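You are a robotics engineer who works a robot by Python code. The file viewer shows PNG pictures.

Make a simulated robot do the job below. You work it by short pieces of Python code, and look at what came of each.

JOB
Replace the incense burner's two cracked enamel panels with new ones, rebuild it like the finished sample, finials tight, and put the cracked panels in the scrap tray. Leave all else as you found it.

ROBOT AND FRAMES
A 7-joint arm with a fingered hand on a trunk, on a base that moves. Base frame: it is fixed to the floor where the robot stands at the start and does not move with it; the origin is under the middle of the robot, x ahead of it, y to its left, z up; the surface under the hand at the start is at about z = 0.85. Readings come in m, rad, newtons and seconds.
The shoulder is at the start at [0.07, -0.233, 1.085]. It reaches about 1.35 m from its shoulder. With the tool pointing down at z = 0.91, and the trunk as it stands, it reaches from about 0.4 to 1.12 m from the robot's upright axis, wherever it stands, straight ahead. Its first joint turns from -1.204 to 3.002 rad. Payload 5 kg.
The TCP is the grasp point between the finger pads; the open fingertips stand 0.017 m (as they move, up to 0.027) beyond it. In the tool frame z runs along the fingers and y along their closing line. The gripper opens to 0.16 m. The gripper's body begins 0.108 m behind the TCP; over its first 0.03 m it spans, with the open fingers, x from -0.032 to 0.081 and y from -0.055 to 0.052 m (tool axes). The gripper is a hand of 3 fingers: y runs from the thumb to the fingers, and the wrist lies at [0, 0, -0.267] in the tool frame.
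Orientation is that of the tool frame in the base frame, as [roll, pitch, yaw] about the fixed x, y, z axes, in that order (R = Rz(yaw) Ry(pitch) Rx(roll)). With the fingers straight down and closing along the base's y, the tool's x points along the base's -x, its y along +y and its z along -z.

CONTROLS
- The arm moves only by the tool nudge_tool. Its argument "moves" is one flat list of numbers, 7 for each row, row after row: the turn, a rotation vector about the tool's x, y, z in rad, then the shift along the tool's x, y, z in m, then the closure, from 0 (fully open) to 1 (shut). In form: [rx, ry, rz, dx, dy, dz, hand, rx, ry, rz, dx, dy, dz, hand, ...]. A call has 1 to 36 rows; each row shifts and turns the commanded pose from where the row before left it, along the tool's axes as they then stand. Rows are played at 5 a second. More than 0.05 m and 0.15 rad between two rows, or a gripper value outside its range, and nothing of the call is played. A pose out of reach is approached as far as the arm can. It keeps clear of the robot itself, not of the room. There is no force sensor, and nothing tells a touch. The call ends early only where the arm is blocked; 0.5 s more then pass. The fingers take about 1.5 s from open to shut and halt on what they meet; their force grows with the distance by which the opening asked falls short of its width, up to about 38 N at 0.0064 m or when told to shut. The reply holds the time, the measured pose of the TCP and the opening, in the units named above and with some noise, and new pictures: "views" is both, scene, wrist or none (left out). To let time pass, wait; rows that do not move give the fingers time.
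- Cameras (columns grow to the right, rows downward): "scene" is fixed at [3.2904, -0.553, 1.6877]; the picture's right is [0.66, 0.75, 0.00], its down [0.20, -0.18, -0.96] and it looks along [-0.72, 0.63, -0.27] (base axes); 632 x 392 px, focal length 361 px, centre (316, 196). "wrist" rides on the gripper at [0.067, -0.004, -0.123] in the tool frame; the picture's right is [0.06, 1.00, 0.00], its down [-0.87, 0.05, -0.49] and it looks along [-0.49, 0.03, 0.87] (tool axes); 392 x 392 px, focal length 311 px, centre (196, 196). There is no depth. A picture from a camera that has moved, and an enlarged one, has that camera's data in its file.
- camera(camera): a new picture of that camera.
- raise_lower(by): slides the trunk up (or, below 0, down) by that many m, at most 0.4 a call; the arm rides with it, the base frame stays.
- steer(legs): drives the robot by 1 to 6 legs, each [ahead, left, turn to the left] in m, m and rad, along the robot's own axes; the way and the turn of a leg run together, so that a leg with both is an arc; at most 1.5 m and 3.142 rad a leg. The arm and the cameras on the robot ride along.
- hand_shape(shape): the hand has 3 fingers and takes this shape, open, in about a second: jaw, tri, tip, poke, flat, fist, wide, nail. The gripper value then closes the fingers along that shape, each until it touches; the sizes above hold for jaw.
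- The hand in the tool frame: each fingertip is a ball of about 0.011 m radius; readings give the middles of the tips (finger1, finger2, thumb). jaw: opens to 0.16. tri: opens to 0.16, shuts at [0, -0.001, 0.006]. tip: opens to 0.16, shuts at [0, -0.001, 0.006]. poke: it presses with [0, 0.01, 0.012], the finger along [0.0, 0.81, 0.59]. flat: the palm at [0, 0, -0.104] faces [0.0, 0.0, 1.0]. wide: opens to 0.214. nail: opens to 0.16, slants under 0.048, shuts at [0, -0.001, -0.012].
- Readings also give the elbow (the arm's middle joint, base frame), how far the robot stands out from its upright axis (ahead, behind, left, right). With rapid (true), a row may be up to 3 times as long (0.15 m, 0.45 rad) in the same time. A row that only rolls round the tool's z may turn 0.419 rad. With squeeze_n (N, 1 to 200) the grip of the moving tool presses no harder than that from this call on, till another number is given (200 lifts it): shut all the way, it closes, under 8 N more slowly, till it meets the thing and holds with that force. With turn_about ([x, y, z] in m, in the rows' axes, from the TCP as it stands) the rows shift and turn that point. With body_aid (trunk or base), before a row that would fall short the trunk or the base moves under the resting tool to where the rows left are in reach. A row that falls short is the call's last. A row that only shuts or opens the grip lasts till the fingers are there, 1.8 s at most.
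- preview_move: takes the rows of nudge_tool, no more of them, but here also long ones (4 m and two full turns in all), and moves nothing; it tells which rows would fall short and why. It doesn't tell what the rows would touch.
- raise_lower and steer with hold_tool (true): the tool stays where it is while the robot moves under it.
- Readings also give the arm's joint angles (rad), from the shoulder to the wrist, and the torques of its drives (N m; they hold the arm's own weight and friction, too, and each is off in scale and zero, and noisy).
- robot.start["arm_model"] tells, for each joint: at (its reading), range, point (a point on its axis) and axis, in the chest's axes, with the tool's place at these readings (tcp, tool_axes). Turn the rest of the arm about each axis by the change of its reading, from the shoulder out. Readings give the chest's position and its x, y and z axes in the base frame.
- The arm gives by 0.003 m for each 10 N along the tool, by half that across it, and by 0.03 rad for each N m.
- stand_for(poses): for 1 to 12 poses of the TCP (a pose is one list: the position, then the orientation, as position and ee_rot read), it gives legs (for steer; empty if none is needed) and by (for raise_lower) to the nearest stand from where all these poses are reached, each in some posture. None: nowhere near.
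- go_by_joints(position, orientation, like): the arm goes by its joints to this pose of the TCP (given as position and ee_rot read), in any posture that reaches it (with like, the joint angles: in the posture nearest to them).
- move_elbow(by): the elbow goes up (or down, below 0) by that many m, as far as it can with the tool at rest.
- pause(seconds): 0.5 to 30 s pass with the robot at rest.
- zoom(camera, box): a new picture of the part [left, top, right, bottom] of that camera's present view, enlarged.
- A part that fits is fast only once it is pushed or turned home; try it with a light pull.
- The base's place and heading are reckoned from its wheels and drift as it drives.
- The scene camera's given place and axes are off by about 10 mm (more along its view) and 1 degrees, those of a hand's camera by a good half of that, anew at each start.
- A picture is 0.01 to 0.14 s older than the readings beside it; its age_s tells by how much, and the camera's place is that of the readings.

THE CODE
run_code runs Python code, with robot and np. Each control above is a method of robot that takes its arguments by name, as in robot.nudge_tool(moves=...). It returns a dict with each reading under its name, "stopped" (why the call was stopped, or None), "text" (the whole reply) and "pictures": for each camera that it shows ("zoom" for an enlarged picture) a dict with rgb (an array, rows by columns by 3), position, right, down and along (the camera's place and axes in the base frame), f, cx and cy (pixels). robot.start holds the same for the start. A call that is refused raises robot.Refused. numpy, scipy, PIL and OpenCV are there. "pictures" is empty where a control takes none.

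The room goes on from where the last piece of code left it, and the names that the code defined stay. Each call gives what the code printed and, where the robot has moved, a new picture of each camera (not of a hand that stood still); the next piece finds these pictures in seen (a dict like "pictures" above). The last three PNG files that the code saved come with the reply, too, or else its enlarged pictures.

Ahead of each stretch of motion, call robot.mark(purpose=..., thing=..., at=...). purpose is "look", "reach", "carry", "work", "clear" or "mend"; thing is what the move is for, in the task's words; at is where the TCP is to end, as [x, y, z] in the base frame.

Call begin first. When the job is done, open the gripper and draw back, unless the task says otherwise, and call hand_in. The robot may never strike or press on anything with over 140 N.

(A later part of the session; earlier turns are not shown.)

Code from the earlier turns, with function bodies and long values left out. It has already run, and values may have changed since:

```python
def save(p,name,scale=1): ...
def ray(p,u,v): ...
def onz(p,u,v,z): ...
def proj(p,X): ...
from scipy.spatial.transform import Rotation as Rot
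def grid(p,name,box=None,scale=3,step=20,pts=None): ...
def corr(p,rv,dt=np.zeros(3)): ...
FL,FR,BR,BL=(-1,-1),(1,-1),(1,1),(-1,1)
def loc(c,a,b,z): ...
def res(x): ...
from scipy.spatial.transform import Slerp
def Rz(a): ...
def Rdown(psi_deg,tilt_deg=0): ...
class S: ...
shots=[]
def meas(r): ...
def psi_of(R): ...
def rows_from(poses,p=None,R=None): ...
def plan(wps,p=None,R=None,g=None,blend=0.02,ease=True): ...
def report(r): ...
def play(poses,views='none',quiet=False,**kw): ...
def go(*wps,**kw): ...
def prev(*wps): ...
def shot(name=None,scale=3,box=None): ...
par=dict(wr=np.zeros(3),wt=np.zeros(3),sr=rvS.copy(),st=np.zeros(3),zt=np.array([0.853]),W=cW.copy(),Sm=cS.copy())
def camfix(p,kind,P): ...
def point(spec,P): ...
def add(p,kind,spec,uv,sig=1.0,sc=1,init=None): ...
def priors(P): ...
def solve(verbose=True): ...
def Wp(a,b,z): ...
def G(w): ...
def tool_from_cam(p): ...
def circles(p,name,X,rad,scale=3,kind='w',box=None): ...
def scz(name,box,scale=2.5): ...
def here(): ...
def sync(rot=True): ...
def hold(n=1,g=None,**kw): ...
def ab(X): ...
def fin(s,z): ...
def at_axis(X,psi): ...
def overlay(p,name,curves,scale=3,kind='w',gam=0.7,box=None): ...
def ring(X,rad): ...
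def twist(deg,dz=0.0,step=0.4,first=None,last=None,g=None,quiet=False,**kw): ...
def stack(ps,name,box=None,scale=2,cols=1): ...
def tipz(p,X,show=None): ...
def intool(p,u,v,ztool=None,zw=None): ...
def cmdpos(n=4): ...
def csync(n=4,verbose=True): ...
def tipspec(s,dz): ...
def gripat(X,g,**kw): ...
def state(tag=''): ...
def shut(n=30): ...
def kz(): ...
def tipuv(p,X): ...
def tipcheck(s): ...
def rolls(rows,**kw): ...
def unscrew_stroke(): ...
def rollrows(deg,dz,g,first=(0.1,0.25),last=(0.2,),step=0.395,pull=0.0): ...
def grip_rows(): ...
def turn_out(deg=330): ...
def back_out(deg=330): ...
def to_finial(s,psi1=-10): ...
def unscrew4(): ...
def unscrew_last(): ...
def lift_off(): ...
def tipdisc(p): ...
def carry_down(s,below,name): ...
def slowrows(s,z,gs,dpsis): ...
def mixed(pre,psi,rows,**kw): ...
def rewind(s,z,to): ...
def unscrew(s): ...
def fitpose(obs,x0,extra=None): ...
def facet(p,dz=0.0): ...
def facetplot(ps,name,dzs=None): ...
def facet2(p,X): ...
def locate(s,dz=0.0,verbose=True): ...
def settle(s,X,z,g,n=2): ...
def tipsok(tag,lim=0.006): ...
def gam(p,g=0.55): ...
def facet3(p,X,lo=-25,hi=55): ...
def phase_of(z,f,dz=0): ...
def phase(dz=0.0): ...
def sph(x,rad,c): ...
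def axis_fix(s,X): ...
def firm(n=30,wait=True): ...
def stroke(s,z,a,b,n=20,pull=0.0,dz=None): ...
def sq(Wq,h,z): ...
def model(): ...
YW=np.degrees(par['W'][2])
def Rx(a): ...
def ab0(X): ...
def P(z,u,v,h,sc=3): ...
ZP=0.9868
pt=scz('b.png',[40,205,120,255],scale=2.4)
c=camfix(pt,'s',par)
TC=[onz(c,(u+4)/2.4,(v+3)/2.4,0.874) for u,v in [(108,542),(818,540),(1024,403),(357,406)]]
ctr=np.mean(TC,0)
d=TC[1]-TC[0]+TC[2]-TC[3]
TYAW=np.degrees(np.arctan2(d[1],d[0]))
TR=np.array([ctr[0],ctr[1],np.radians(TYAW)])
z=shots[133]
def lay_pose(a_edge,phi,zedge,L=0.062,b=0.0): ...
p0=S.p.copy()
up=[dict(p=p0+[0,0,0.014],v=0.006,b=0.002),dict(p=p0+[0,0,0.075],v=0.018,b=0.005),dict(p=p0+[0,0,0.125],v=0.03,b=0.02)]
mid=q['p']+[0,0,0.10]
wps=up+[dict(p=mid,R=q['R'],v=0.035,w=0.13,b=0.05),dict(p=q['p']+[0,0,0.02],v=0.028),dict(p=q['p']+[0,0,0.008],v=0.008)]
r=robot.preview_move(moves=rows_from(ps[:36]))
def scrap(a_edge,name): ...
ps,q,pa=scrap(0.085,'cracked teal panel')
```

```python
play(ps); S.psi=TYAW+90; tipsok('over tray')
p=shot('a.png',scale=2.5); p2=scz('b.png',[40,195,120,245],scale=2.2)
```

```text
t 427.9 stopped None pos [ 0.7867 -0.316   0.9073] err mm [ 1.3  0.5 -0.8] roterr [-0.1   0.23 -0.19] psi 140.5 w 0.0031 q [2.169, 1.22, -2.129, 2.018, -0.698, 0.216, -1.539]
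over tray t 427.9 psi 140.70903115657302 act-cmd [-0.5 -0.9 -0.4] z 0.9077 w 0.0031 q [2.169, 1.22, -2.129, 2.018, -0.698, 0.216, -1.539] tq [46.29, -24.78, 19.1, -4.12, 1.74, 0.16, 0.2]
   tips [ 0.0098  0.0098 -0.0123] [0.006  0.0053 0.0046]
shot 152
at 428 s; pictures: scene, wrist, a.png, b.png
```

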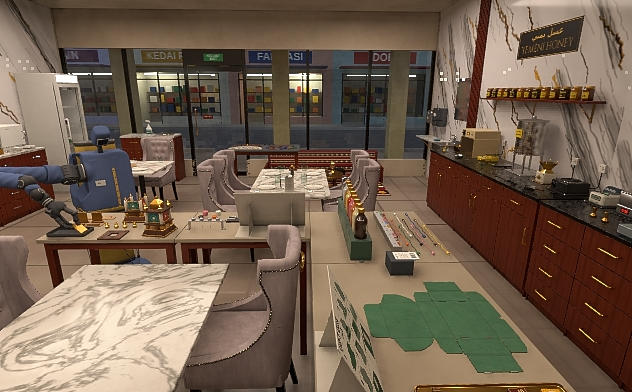

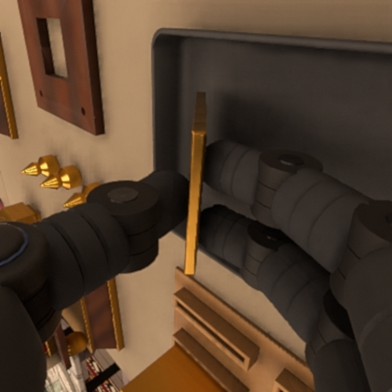

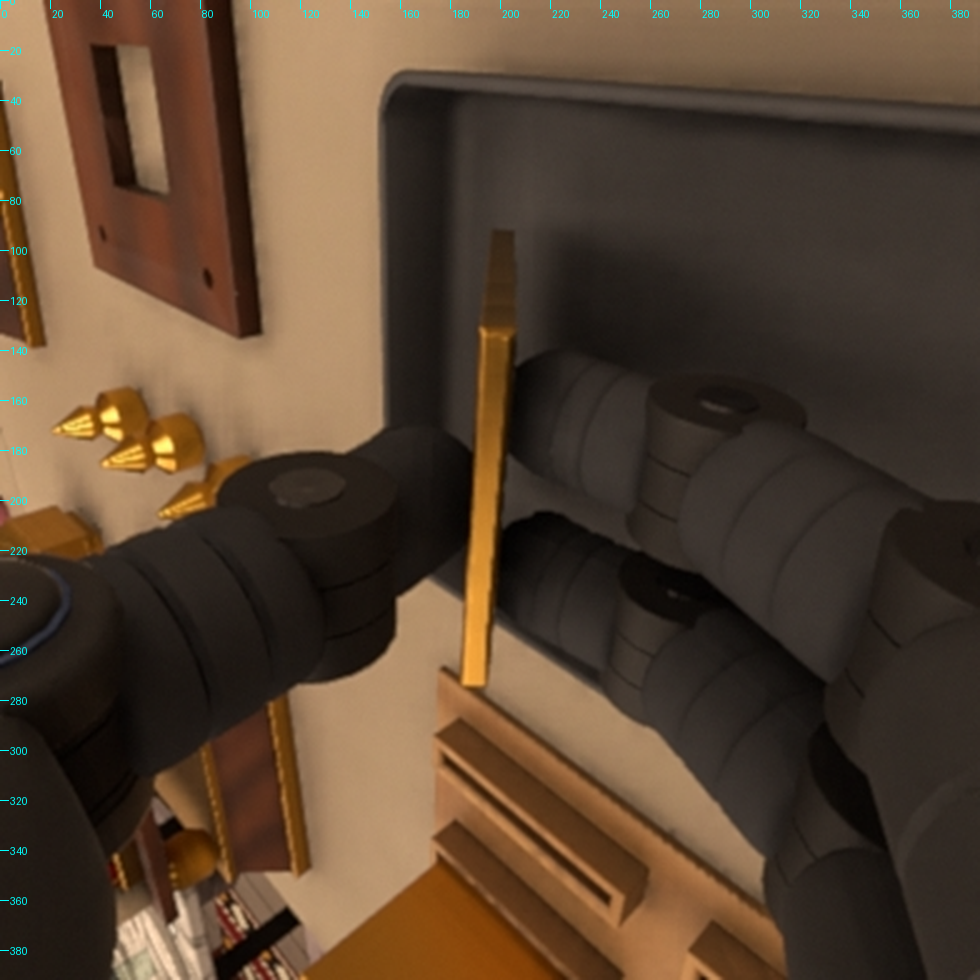

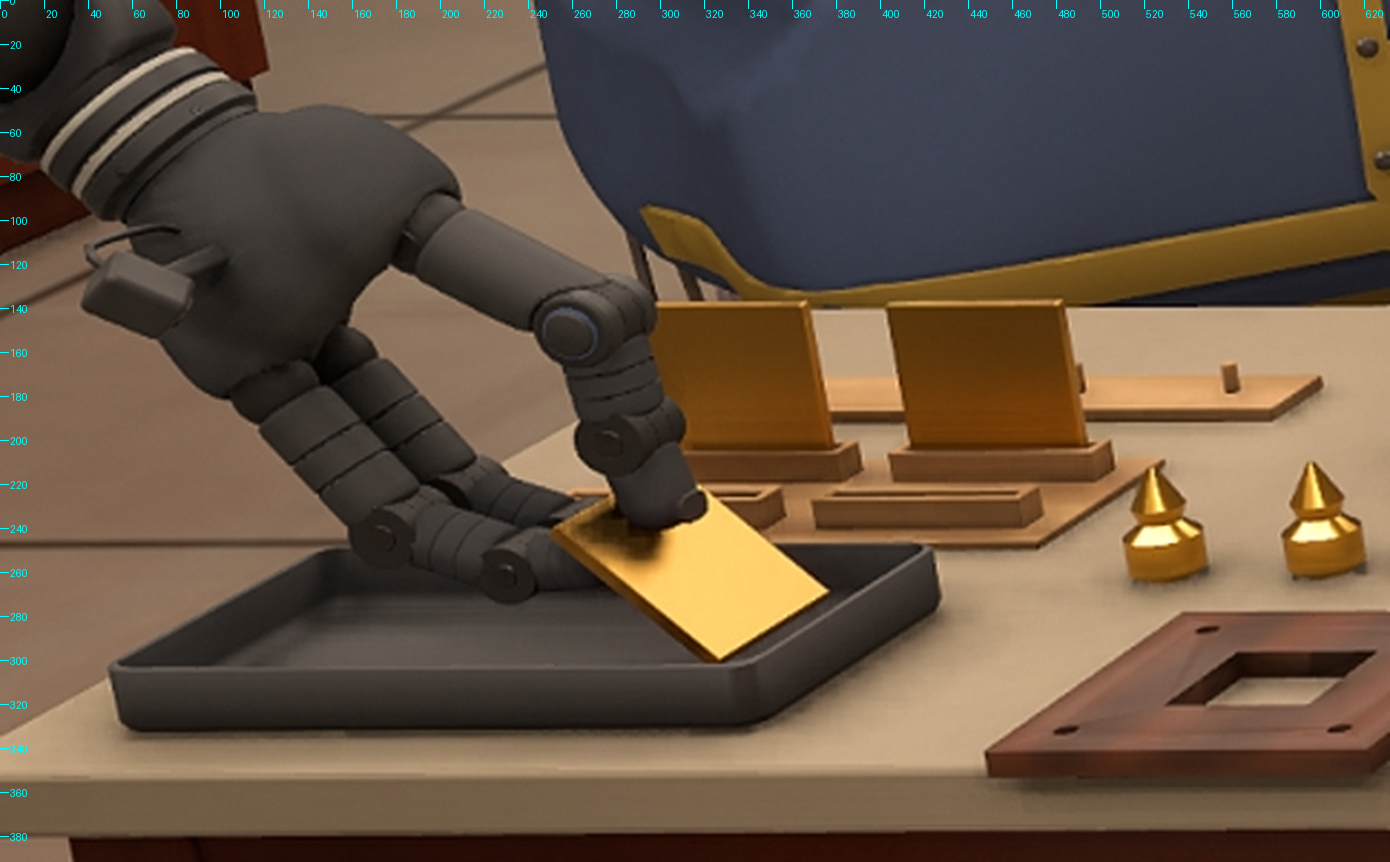

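```python
def lay(q,name,back=0.03):
    go(dict(p=q['p'],v=0.004),quiet=True); state('touch')
    am=-(loc(TR,1,0,0)-loc(TR,0,0,0))
    robot.mark(purpose='clear',thing=name,at=list(q['p']+am*back+[0,0,0.05]))
    play([(S.p,S.R,G(0.012)),(S.p,S.R,G(0.026))],quiet=True)
    go(dict(p=q['p']+am*back+[0,0,0.001],v=0.007),quiet=True); tipsok('out')
lay(q,'cracked teal panel')
p=shot('a.png',scale=2); p2=scz('b.png',[40,195,120,245],scale=2.0)
```

```text
touch t 428.8 psi 140.70903115657302 act-cmd [-0.4  1.   1.5] z 0.9016 w 0.0031 q [2.164, 1.218, -2.145, 2.019, -0.682, 0.208, -1.543] tq [45.9, -23.43, 19.17, -4.14, 1.71, 0.23, 0.2]
out t 431.9 psi 140.70903115657302 act-cmd [-1.  -0.1 -0.8] z 0.9003 w 0.0259 q [2.182, 1.279, -2.14, 2.035, -0.719, 0.232, -1.585] tq [42.68, -25.82, 18.69, -3.95, 1.62, 0.3, 0.15]
   tips [ 0.0232  0.0226 -0.0245] [0.0072 0.0067 0.0042]
shot 153
at 432 s; pictures: scene, wrist, a.png, b.png
```

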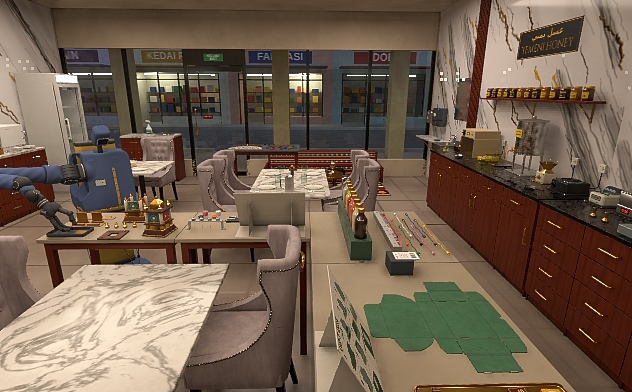

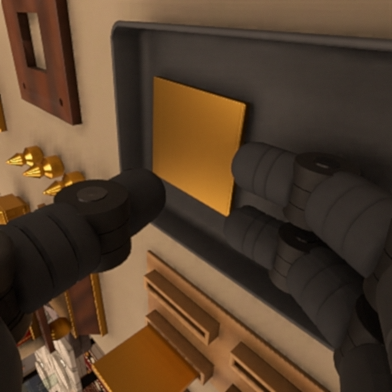

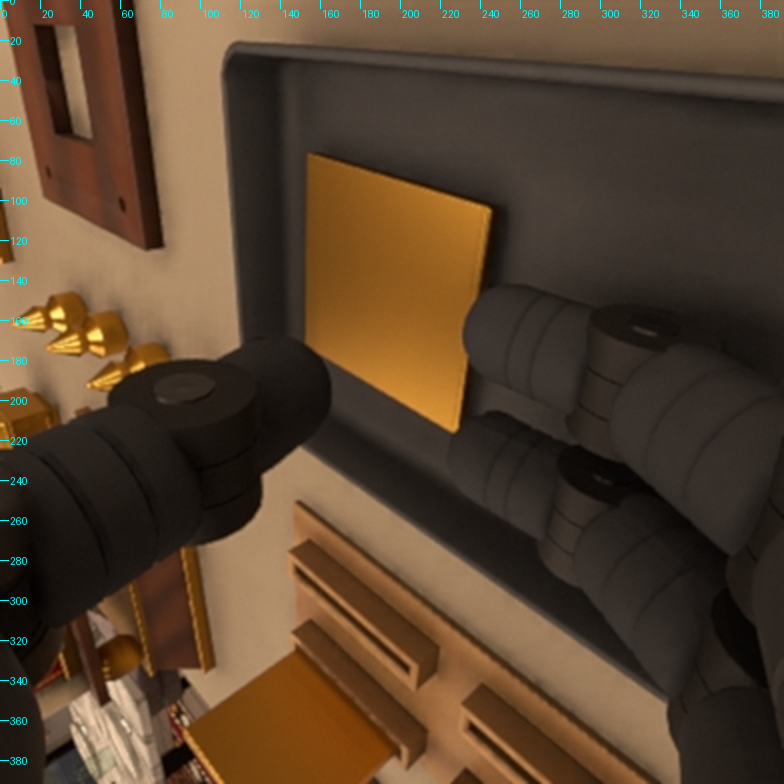

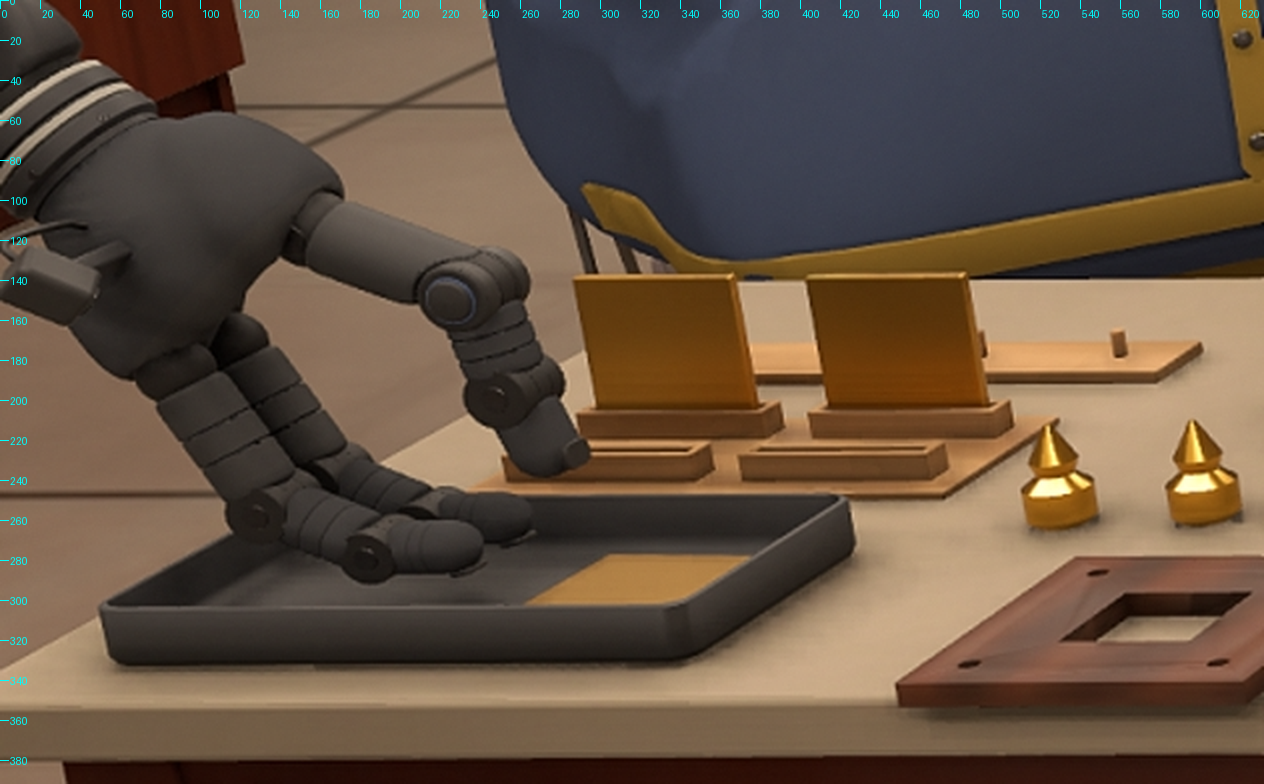

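```python
csync(2)
NT=(par['tealL']+par['tealR'])/2; d=par['tealR']-par['tealL']; psiN=round(np.degrees(np.arctan2(d[1],d[0])),2); print(NT,psiN)
p0=S.p.copy(); A=np.array([NT[0],NT[1],0.965])
robot.mark(purpose='reach',thing='new teal panel',at=[NT[0],NT[1],0.917])
sl=Slerp([0,1],Rot.from_matrix(np.array([S.R,Rdown(psiN)])))
wps=[dict(p=p0+[0,0,0.04],v=0.02,b=0.015),dict(p=[*(p0+(A-p0)*0.3)[:2],1.0],R=sl(0.4).as_matrix(),v=0.035,w=0.14,b=0.04),dict(p=[A[0],A[1],0.995],R=Rdown(psiN),v=0.035,w=0.14,b=0.015),dict(p=A,v=0.02)]
ps=plan(wps); print(robot.preview_move(moves=rows_from(ps))['text'][:60])
lo=min((p_+R_@[x,y,z])[2] for p_,R_,g_ in ps for x in(-.03,.03) for y,z in [(0.02,0.02),(-0.02,0.02),(0.052,-0.005),(0.065,-0.04)] if ab0(p_+R_@[x,y,z])[1]>-0.11); print(lo)
assert lo>0.94
play(ps); S.psi=psiN; tipsok('over rack')
p=shot('a.png',scale=2.5); z=shot('b.png',scale=2.5,box=[130,80,270,220])
```

```text
csync [-0.3 -0.2  0.8] [-0.02  0.01 -0.02] actual-cmd [-0.7  0.  -1.6]
[ 0.656059   -0.18509023  0.92543346] 51.73
every row is in reach
fingertips at the last pose, as now be
0.945
t 435.7 stopped None pos [ 0.6569 -0.1824  0.964 ] err mm [ 0.8  2.7 -1. ] roterr [-0.02  0.06  0.16] psi 51.9 w 0.0262 q [2.375, 0.623, -2.124, 2.053, -1.244, 0.539, 0.431]
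over rack t 435.7 psi 51.73 act-cmd [ 1.6  2.4 -1. ] z 0.964 w 0.0262 q [2.375, 0.623, -2.124, 2.053, -1.244, 0.539, 0.431] tq [54.76, -12.49, 14.13, -7.55, -0.14, 0.15, 0.22]
   tips [ 0.0232  0.0226 -0.0245] [0.0072 0.0067 0.0042]
shot 154
shot 155
at 436 s; pictures: scene, wrist, a.png, b.png
```

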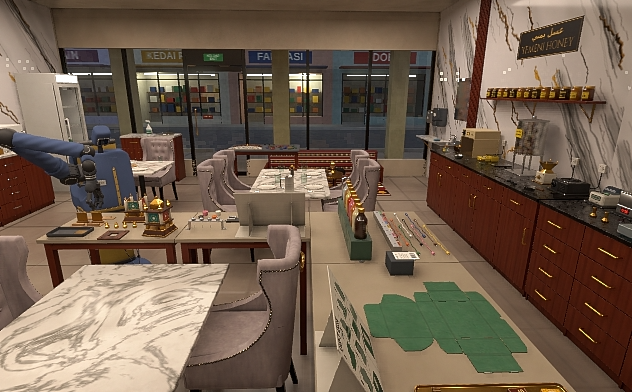

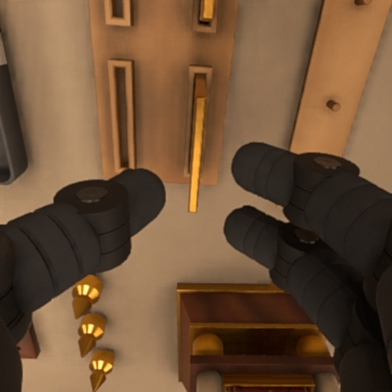

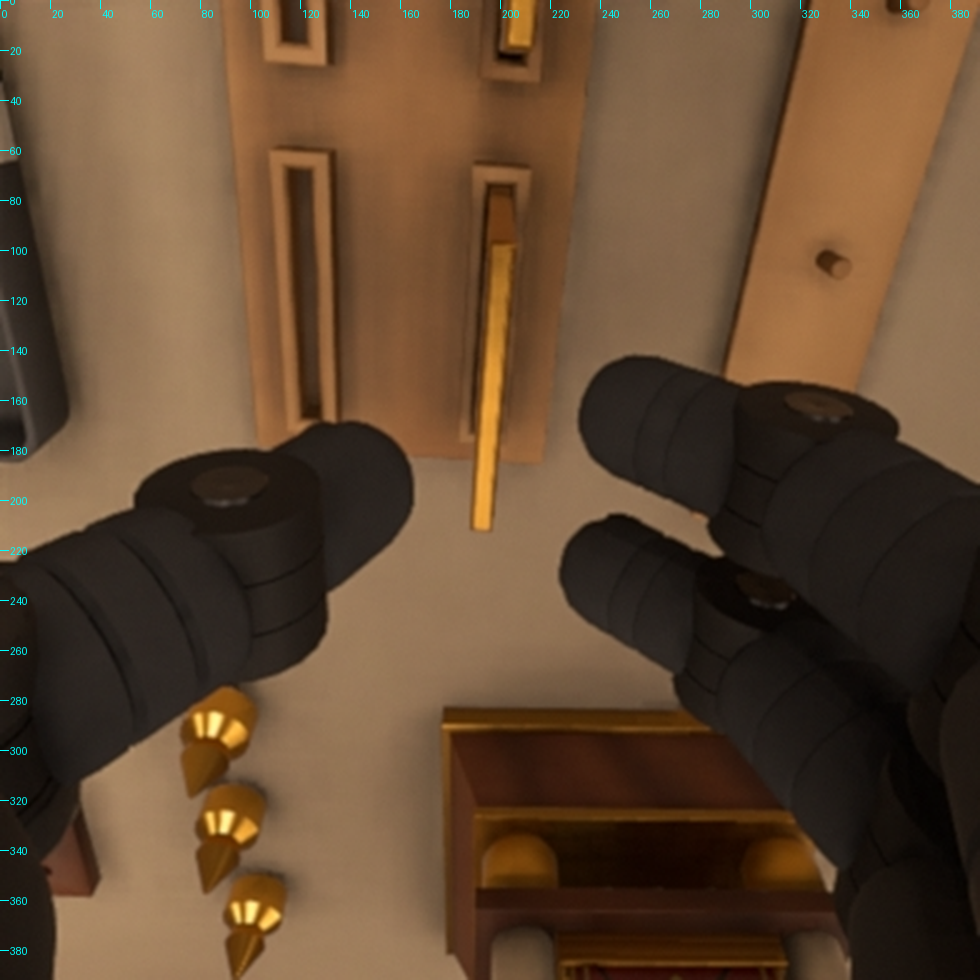

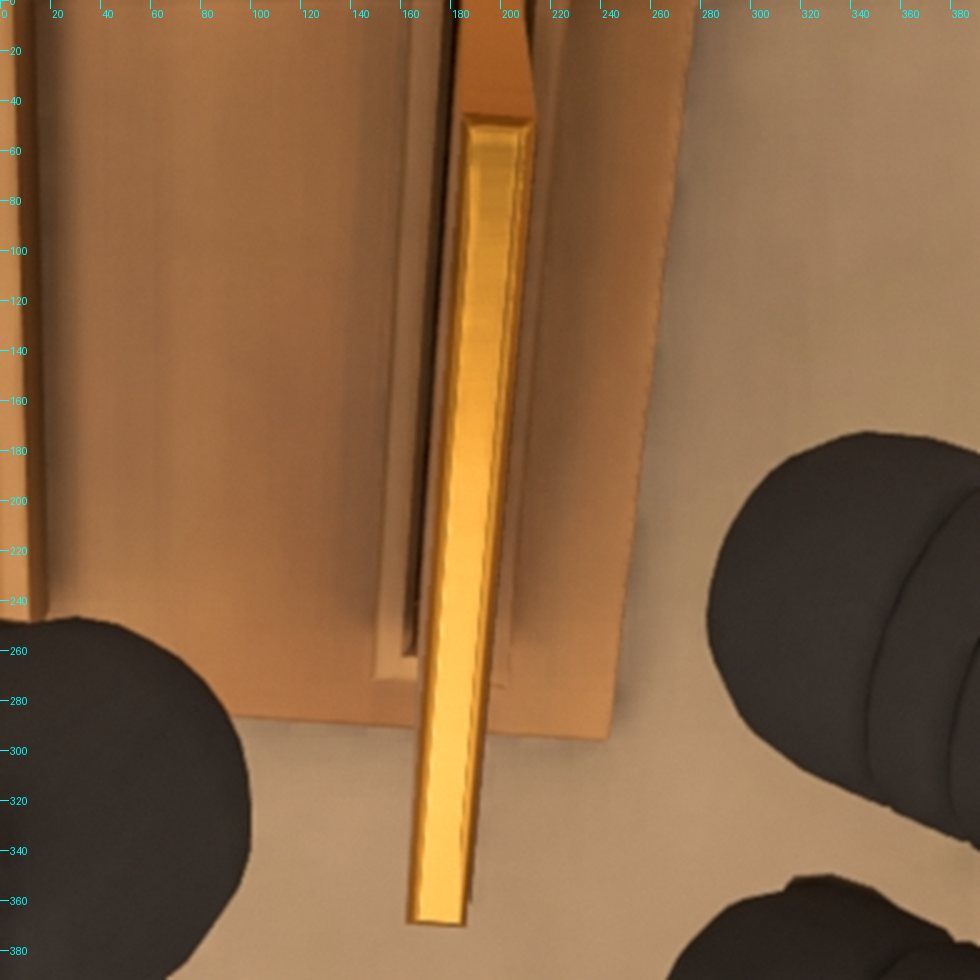

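```python
csync(3)
def edge_pose(z,pts,h,sc):
    c=camfix(z,'w',par); X=[onz(c,u/sc,v/sc,h) for u,v in pts]; n=(X[0]+X[1])/2; f=(X[2]+X[3])/2; d=f-n
    print('len',np.linalg.norm(d).round(4),'thick',np.linalg.norm(X[0]-X[1]).round(4),np.linalg.norm(X[2]-X[3]).round(4),'centre',((n+f)/2).round(4),'psi',np.degrees(np.arctan2(d[1],d[0])).round(2))
    return (n+f)/2,np.degrees(np.arctan2(d[1],d[0]))
C,ps_=edge_pose(shots[155],[(460,113),(535,115),(406,923),(466,927)],0.9255,2.5)
psiN=round(ps_,2); R=Rdown(psiN); T=np.array([C[0],C[1],0.9170])+R@[0,0.0012,0]
print((T-S.p)*1000)
go(dict(p=T+[0,0,0.025],R=R,v=0.015,b=0.008),dict(p=T+[0,0,0.006],v=0.012),dict(p=T,v=0.005),quiet=True); S.psi=psiN; tipsok('at')
pa=shot(box=[130,100,270,290])
print(intool(pa,0,0,zw=0.9255) if 0 else '')
grid(pa,'a.png',scale=2.5)
```

```text
csync [ 0.2  0.3 -0.2] [-0.02  0.01 -0.04] actual-cmd [ 1.4  2.1 -0.8]
len 0.064 thick 0.005 0.0049 centre [ 0.656  -0.1853  0.9255] psi 51.24
[ -1.25595423   0.26658639 -47.81717379]
at t 437.1 psi 51.24 act-cmd [-0.   2.4  0.3] z 0.9173 w 0.0262 q [2.316, 0.63, -2.14, 2.086, -1.206, 0.463, 0.473] tq [56.69, -11.63, 14.22, -6.94, -0.14, 0.17, 0.1]
   tips [ 0.0232  0.0226 -0.0245] [0.0072 0.0067 0.0042]
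shot 156
at 437 s; pictures: scene, wrist, a.png
```

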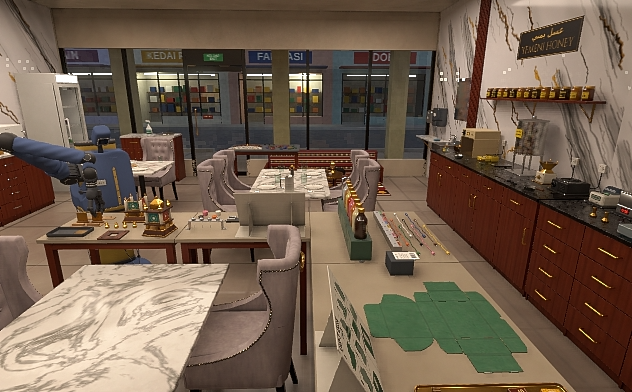

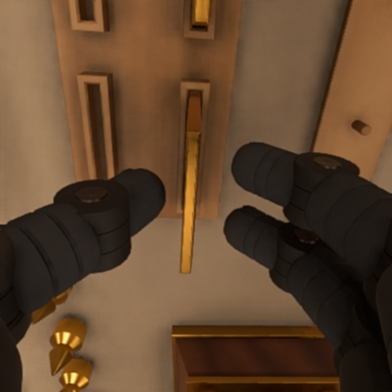

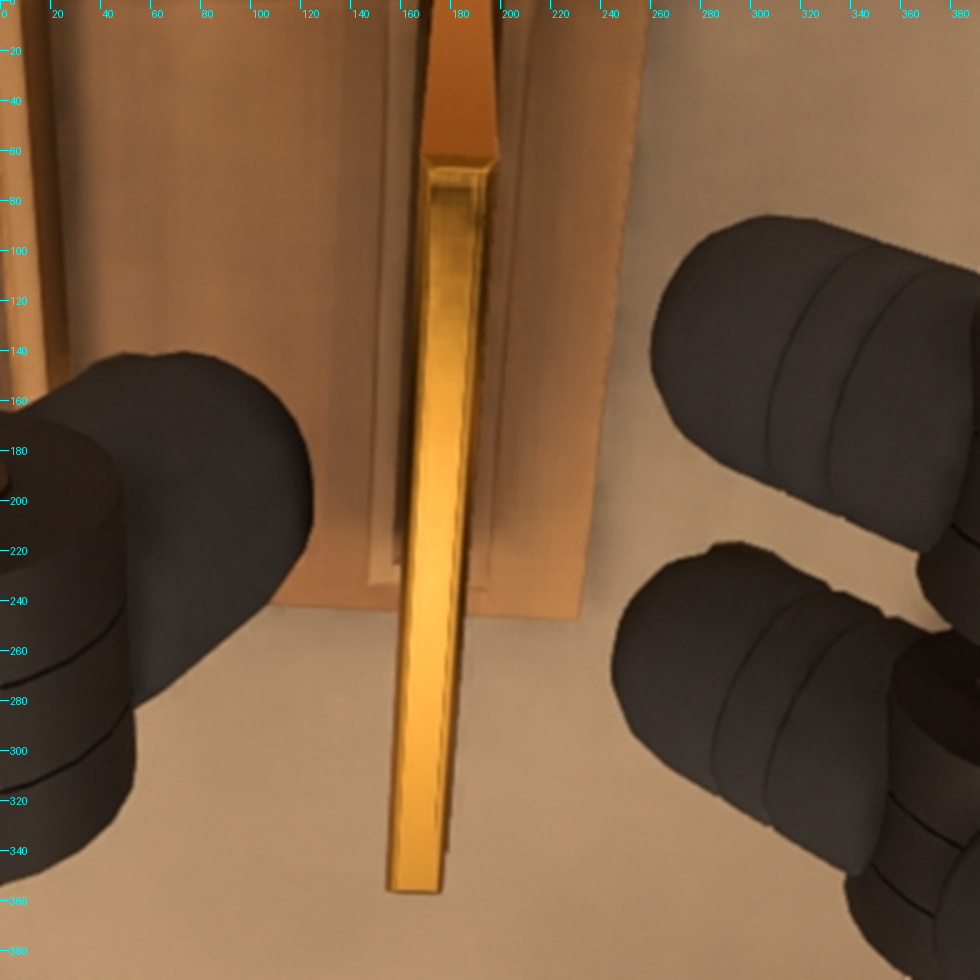

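```python
play([(S.p+S.R@[0,-0.0017,0],S.R,G(0.018))],quiet=True); hold(1,g=1.0,squeeze_n=10,quiet=True); tipsok('grip')
g0=shot(box=[160,80,230,150]); zg=here()[0][2]
robot.mark(purpose='carry',thing='new teal panel',at=list(Wp(0,0.047,ZP)))
go(dict(p=S.p+[0,0,0.02],v=0.006),quiet=True); tipsok('20mm')
g1=shot(box=[160,80,230,150]); g2=shot(box=[155,230,225,300])
stack([g0,g1,g2],'a.png',scale=1.4,cols=3)
```

```text
grip t 439.6 psi 51.24 act-cmd [-0.9  1.2  0.1] z 0.9171 w 0.0016 q [2.316, 0.632, -2.14, 2.082, -1.208, 0.463, 0.468] tq [55.8, -12.66, 14.25, -7.13, -0.22, 0.22, 0.22]
   tips [ 0.0102  0.0101 -0.0138] [0.0058 0.0062 0.0053]
shot 157
20mm t 441.0 psi 51.24 act-cmd [0.9 0.4 0.4] z 0.9374 w 0.0016 q [2.337, 0.632, -2.128, 2.07, -1.229, 0.494, 0.454] tq [56.16, -11.98, 14.16, -7.46, -0.25, 0.29, 0.21]
   tips [ 0.0102  0.0101 -0.0138] [0.0058 0.0062 0.0053]
shot 158
shot 159
at 441 s; pictures: scene, wrist, a.png
```

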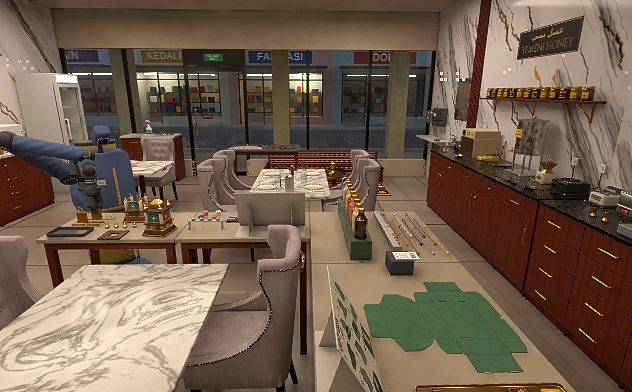

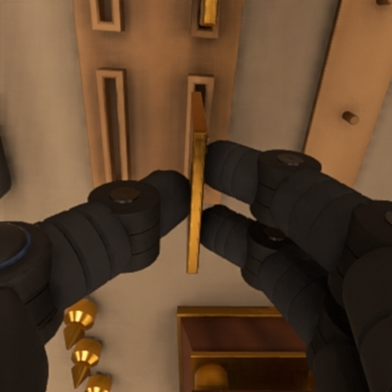

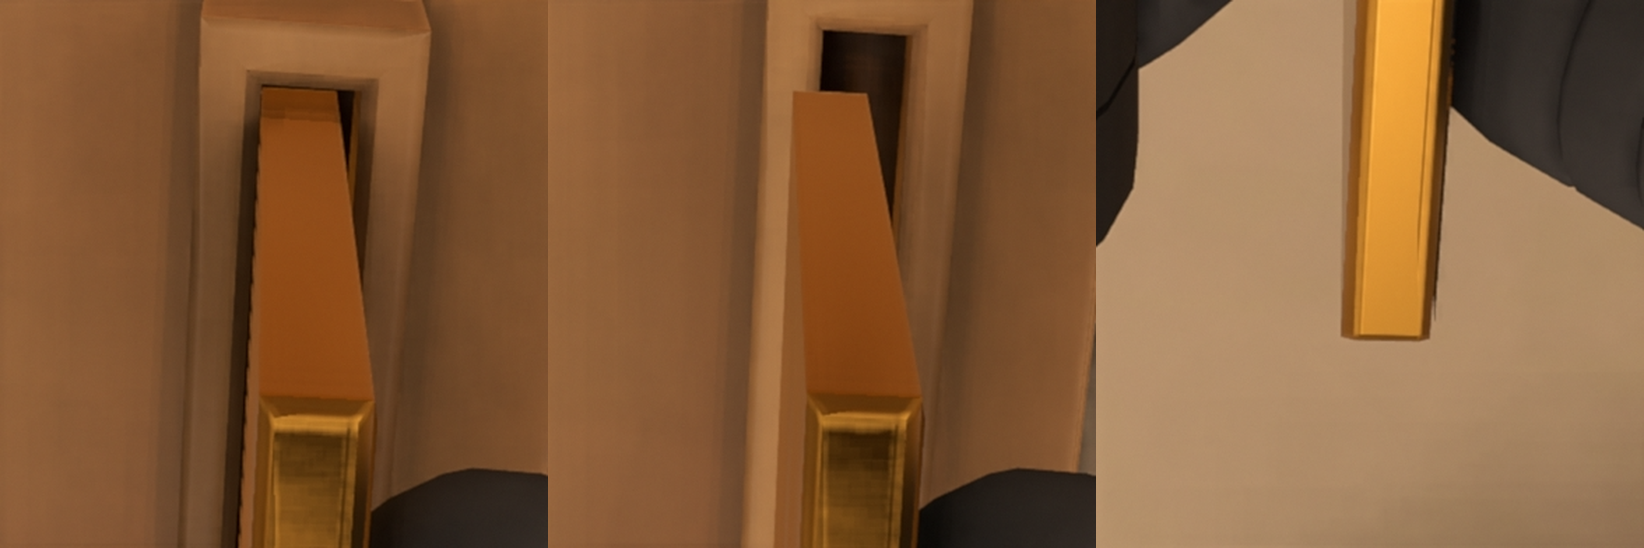

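```python
def inhand(g1,g2,bot,top,far,ztop):
    B=np.mean([intool(g1,u,v,ztool=ztop+0.070) for u,v in bot],0); N=np.mean([intool(g1,u,v,ztool=ztop) for u,v in top],0); F=np.mean([intool(g2,u,v,ztool=ztop) for u,v in far],0)
    print('bottom near',(B*1000).round(1),'top near',(N*1000).round(1),'top far',(F*1000).round(1),'len',np.linalg.norm(N-F).round(4))
    ex=(N-F)/np.linalg.norm(N-F); ez=(B-N)/np.linalg.norm(B-N); print('yaw',np.degrees(np.arctan2(ex[1],ex[0])).round(2),'lean y',np.degrees(np.arcsin(ez[1])).round(2),'lean x',np.degrees(np.arcsin(ez[0])).round(2))
    return B,N,F
B,N,F=inhand(shots[158],shots[159],[(175,65.5),(228,66.5)],[(185,282),(266,285)],[(175,241.5),(238.5,242.5)],-0.0084)
```

```text
bottom near [32.5 -2.4 61.6] top near [33.4 -0.7 -8.4] top far [-30.9  -0.1  -8.4] len 0.0643
yaw -0.55 lean y -1.42 lean x -0.69
at 441 s; pictures: none, as the robot has not moved
```

```python
csync(2)
def panel_pose(side,zb,BC,dyaw,off=(0,0)):
    """hand pose that puts the held panel's bottom centre BC (tool frame) over a channel"""
    psi=(YW if side=='+b' else YW+90)+dyaw; R=Rdown(psi)
    X=Wp(off[0],0.0465+off[1],zb) if side=='+b' else Wp(-0.0465+off[0],off[1],zb)
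    return dict(p=X-R@BC,R=R),psi
YW=np.degrees(par['W'][2])
BC=B+(F-N)/2; q,psi=panel_pose('+b',1.004,BC,-0.55); p0=S.p.copy()
wps=[dict(p=p0+[0,0,0.03],v=0.022,b=0.01),dict(p=[*(p0+(q['p']-p0)*0.3)[:2],1.11],v=0.036,b=0.05),dict(p=[*q['p'][:2],1.11],R=q['R'],v=0.034,b=0.014),dict(p=q['p']+[0,0,0.012],v=0.016),dict(p=q['p'],v=0.008)]
ps=plan(wps)
for p_,R_,g_ in ps: print(ab(p_+R_@(BC-[0.032,0,0])).round(3),end=' ')
```

```text
csync [-0.   0.   0.1] [0.   0.01 0.01] actual-cmd [0.9 0.3 0.4]
[-0.203 -0.063  0.886] [-0.201 -0.062  0.909] [-0.186 -0.055  0.94 ] [-0.171 -0.048  0.971] [-0.155 -0.041  1.002] [-0.138 -0.033  1.028] [-0.115 -0.022  1.044] [-0.087 -0.009  1.048] [-0.056  0.005  1.048] [-0.026  0.019  1.048] [0.004 0.033 1.048] [0.029 0.045 1.044] [0.032 0.046 1.031] [0.032 0.046 1.018] [0.032 0.046 1.008] [0.032 0.046 1.004]
at 441 s; pictures: scene, wrist
```

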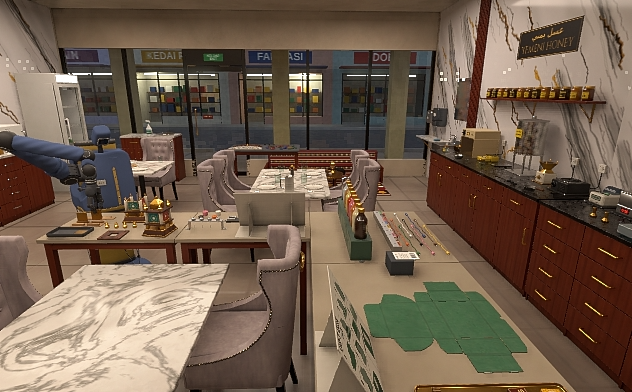

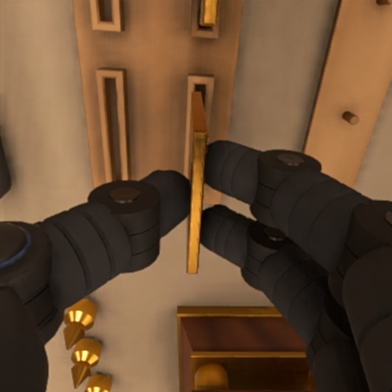

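```python
play(ps); S.psi=round(psi,2); tipsok('above')
def chan(side,o=(0.03585,0.00575),z=0.935):
    pts=[(-o[0],0.0465-o[1]),(o[0],0.0465-o[1]),(o[0],0.0465+o[1]),(-o[0],0.0465+o[1]),(-o[0],0.0465-o[1])]
    k={'+b':lambda a,b:(a,b),'-b':lambda a,b:(a,-b),'-a':lambda a,b:(-b,a),'+a':lambda a,b:(b,a)}[side]
    return [Wp(*k(a,b),z) for a,b in pts]
def model2():
    c=[chan(s) for s in ('+b','-b','+a','-a')]+[sq(par['W'],0.0749,0.8613)]
    for s in (FL,FR,BR,BL): c+=[ring(Wp(s[0]*0.0462,s[1]*0.0462,1.0215),0.003)]
    return c
z1=shot(box=[140,20,260,140]); z2=shot(box=[140,130,260,250])
overlay(z1,'a.png',model2(),scale=3,gam=0.9); overlay(z2,'b.png',model2(),scale=3,gam=0.9)
```

```text
t 444.5 stopped None pos [0.7056 0.068  1.0647] err mm [-0.2  0.  -0.9] roterr [ 0.03 -0.06 -0.18] psi 53.7 w 0.0014 q [2.396, 0.185, -2.016, 1.691, -1.208, 0.764, 0.527]
above t 444.5 psi 53.84 act-cmd [-0.3  0.7 -0.6] z 1.065 w 0.0014 q [2.396, 0.185, -2.016, 1.691, -1.208, 0.764, 0.527] tq [61.41, 6.17, 12.53, -9.98, -0.1, 0.12, 0.23]
   tips [ 0.0102  0.0101 -0.0122] [0.0058 0.0062 0.0051]
shot 160
shot 161
at 445 s; pictures: scene, wrist, a.png, b.png
```

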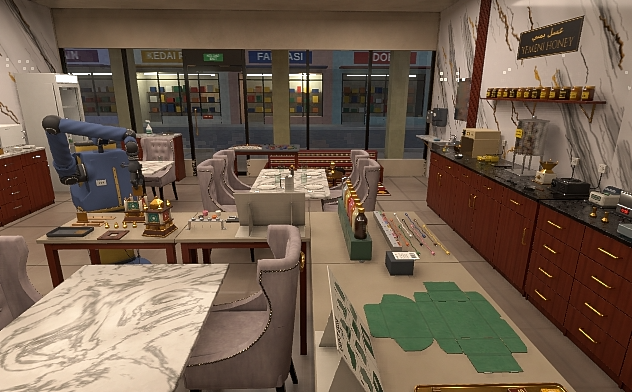

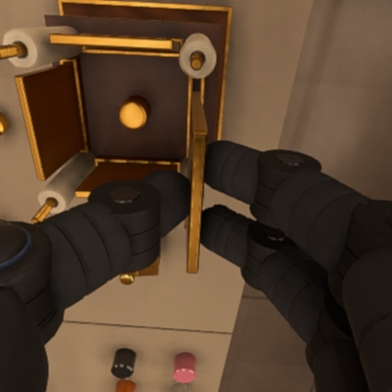

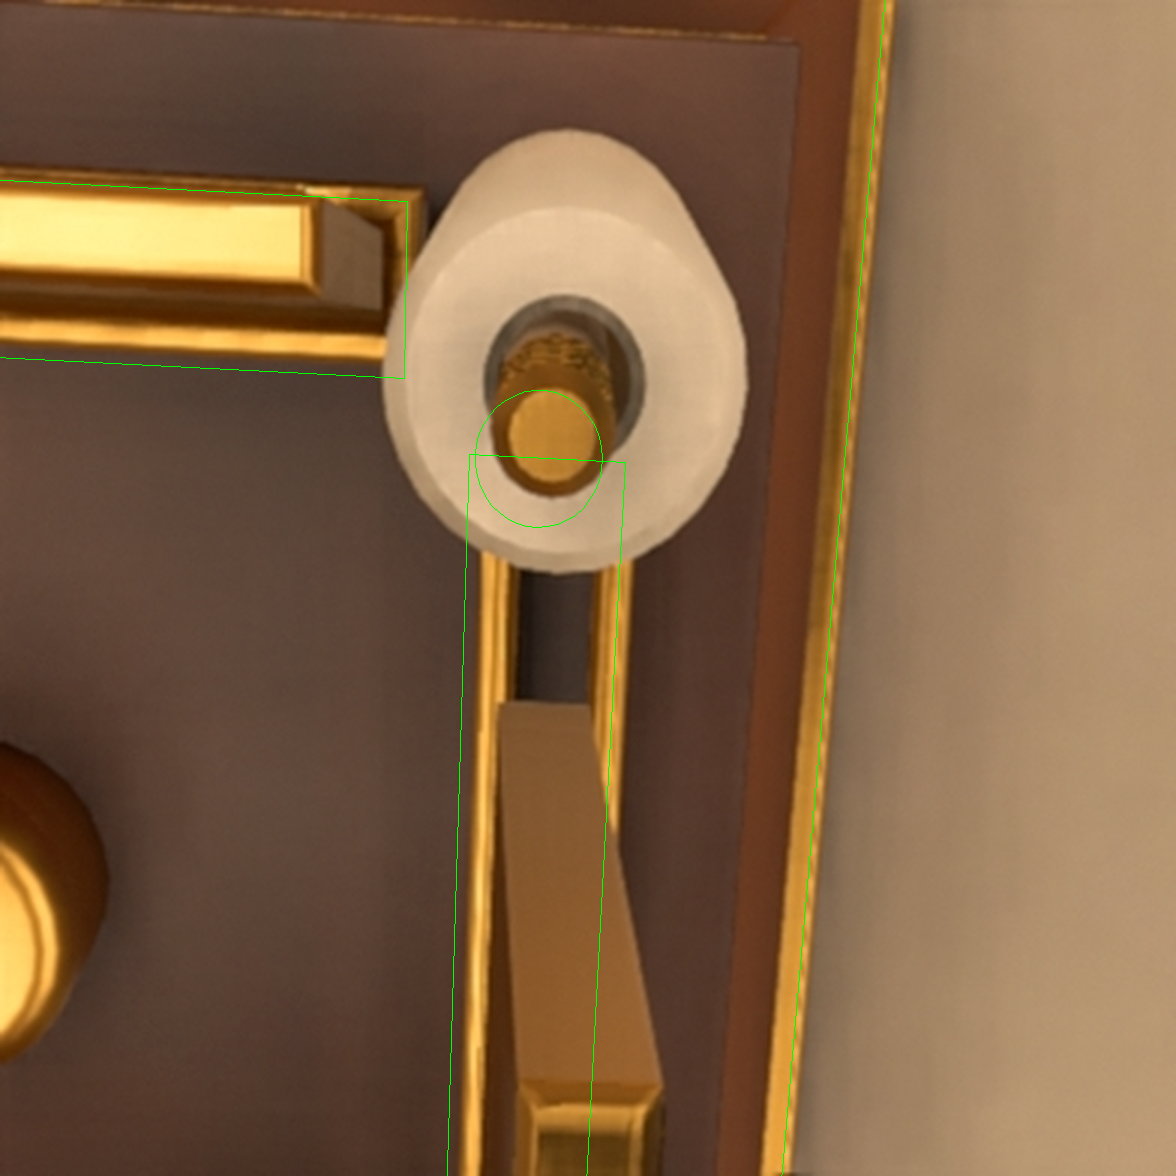

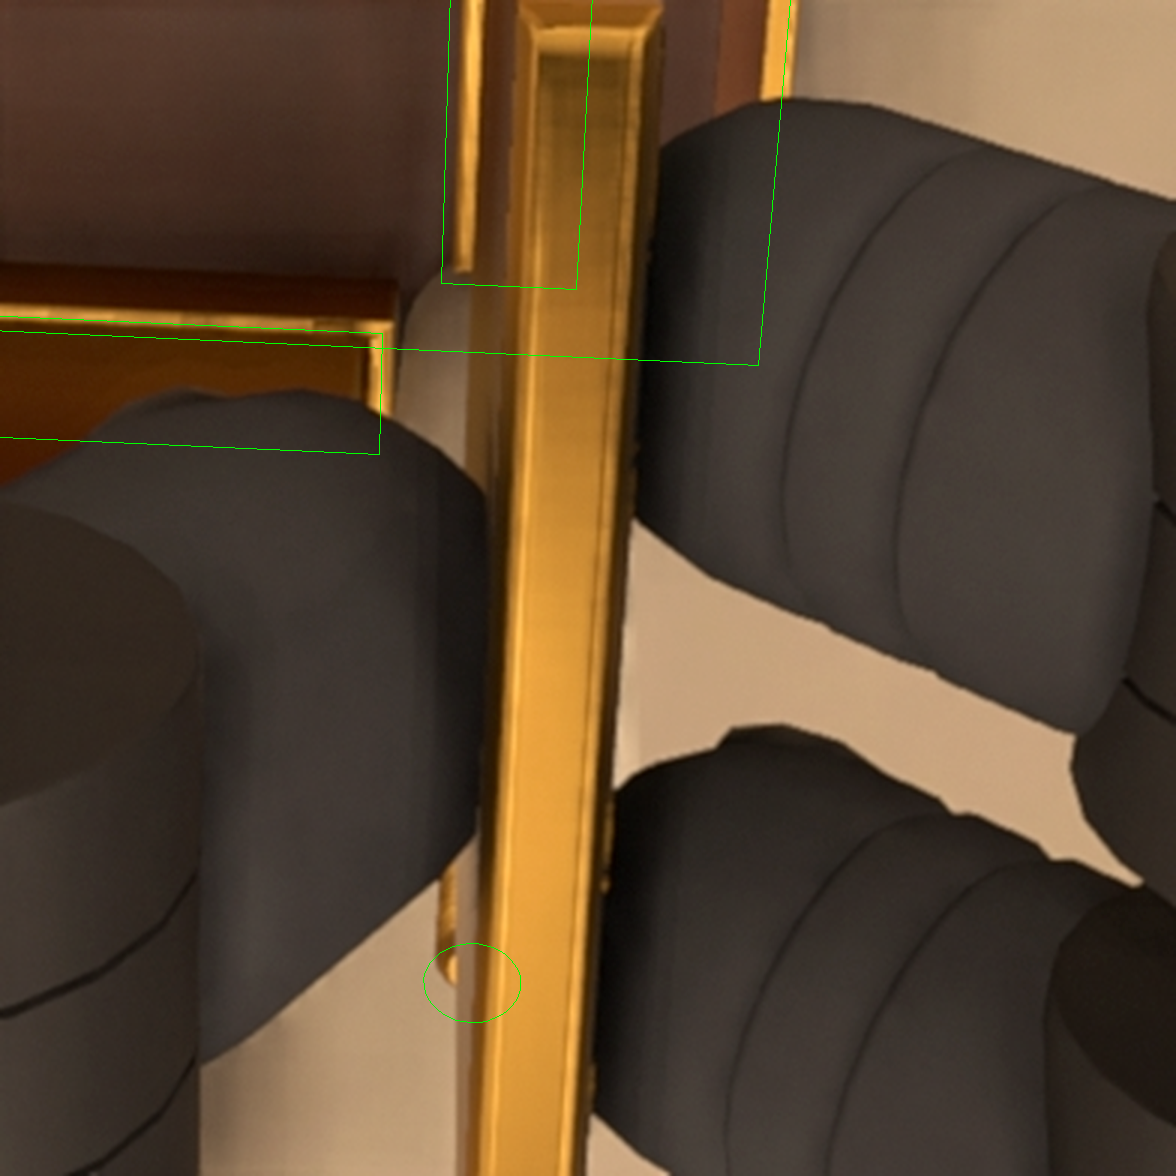

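```python
z1,z2=shots[160],shots[161]
print('stud',P(z1,552,435,1.0215),'col',P(z1,565,385,0.998))
print('chan sides',P(z1,481,560,0.935),P(z1,633,562,0.935),'slot',P(z1,519,600,0.932),P(z1,594,600,0.932),'far end',P(z2,455,271,0.935))
print('-a chan',P(z1,423,187,0.935),'+a chan',P(z2,394,322,0.935))
tp,tR=tool_from_cam(z1)
Bn=np.mean([intool(z1,u/3,v/3,ztool=0.0616) for u,v in [(499,702),(589,705)]],0); print(Bn*1000)
print('bottom near',ab(tp+tR@Bn)*1000,'bottom far',ab(tp+tR@(Bn+F-N))*1000)
print('tool tilt',tR[:,2], ab(tp+tR[:,2])-ab(tp))
```

```text
stud [ -47.3   46.8 1021.5] col [-47.2  47.3 998. ]
chan sides [-28.6  41.8 935. ] [-29.   53.2 935. ] slot [-25.4  44.8 932. ] [-25.7  50.4 932. ] far end [ 34.7  41.9 935. ]
-a chan [-53.2  36.9 935. ] +a chan [ 39.6  36.8 935. ]
[32.50467699 -2.69956885 61.6       ]
bottom near [ -31.65255113   46.94356318 1003.31669924] bottom far [  32.64031977   46.67517701 1003.40142348]
tool tilt [ 2.17905474e-03  5.14547873e-05 -9.99997625e-01] [ 0.00131051 -0.00174169 -0.99999762]
at 445 s; pictures: none, as the robot has not moved
```

```python
def dW(a,b,z=0): return Wp(a,b,z)-Wp(0,0,0)
p0=S.p.copy(); c=dW(-0.0014,0.0006)
go(dict(p=p0+c+[0,0,-0.004],v=0.004,b=0.001),dict(p=p0+c+[0,0,-0.05],v=0.012),dict(p=p0+c+[0,0,-0.0615],v=0.006),quiet=True); tipsok('pre')
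z1=shot(box=[160,40,260,140]); z2=shot(box=[140,130,260,250])
overlay(z1,'a.png',model2(),scale=3,gam=0.9); overlay(z2,'b.png',model2(),scale=3,gam=0.9)
```

```text
pre t 446.4 psi 53.84 act-cmd [ 0.6  0.7 -0.8] z 1.0033 w 0.0014 q [2.328, 0.199, -2.018, 1.749, -1.164, 0.67, 0.585] tq [63.36, 5.31, 13.47, -9.34, -0.12, 0.2, 0.25]
   tips [ 0.0102  0.0101 -0.0122] [0.0058 0.0062 0.0051]
shot 162
shot 163
at 446 s; pictures: scene, wrist, a.png, b.png
```

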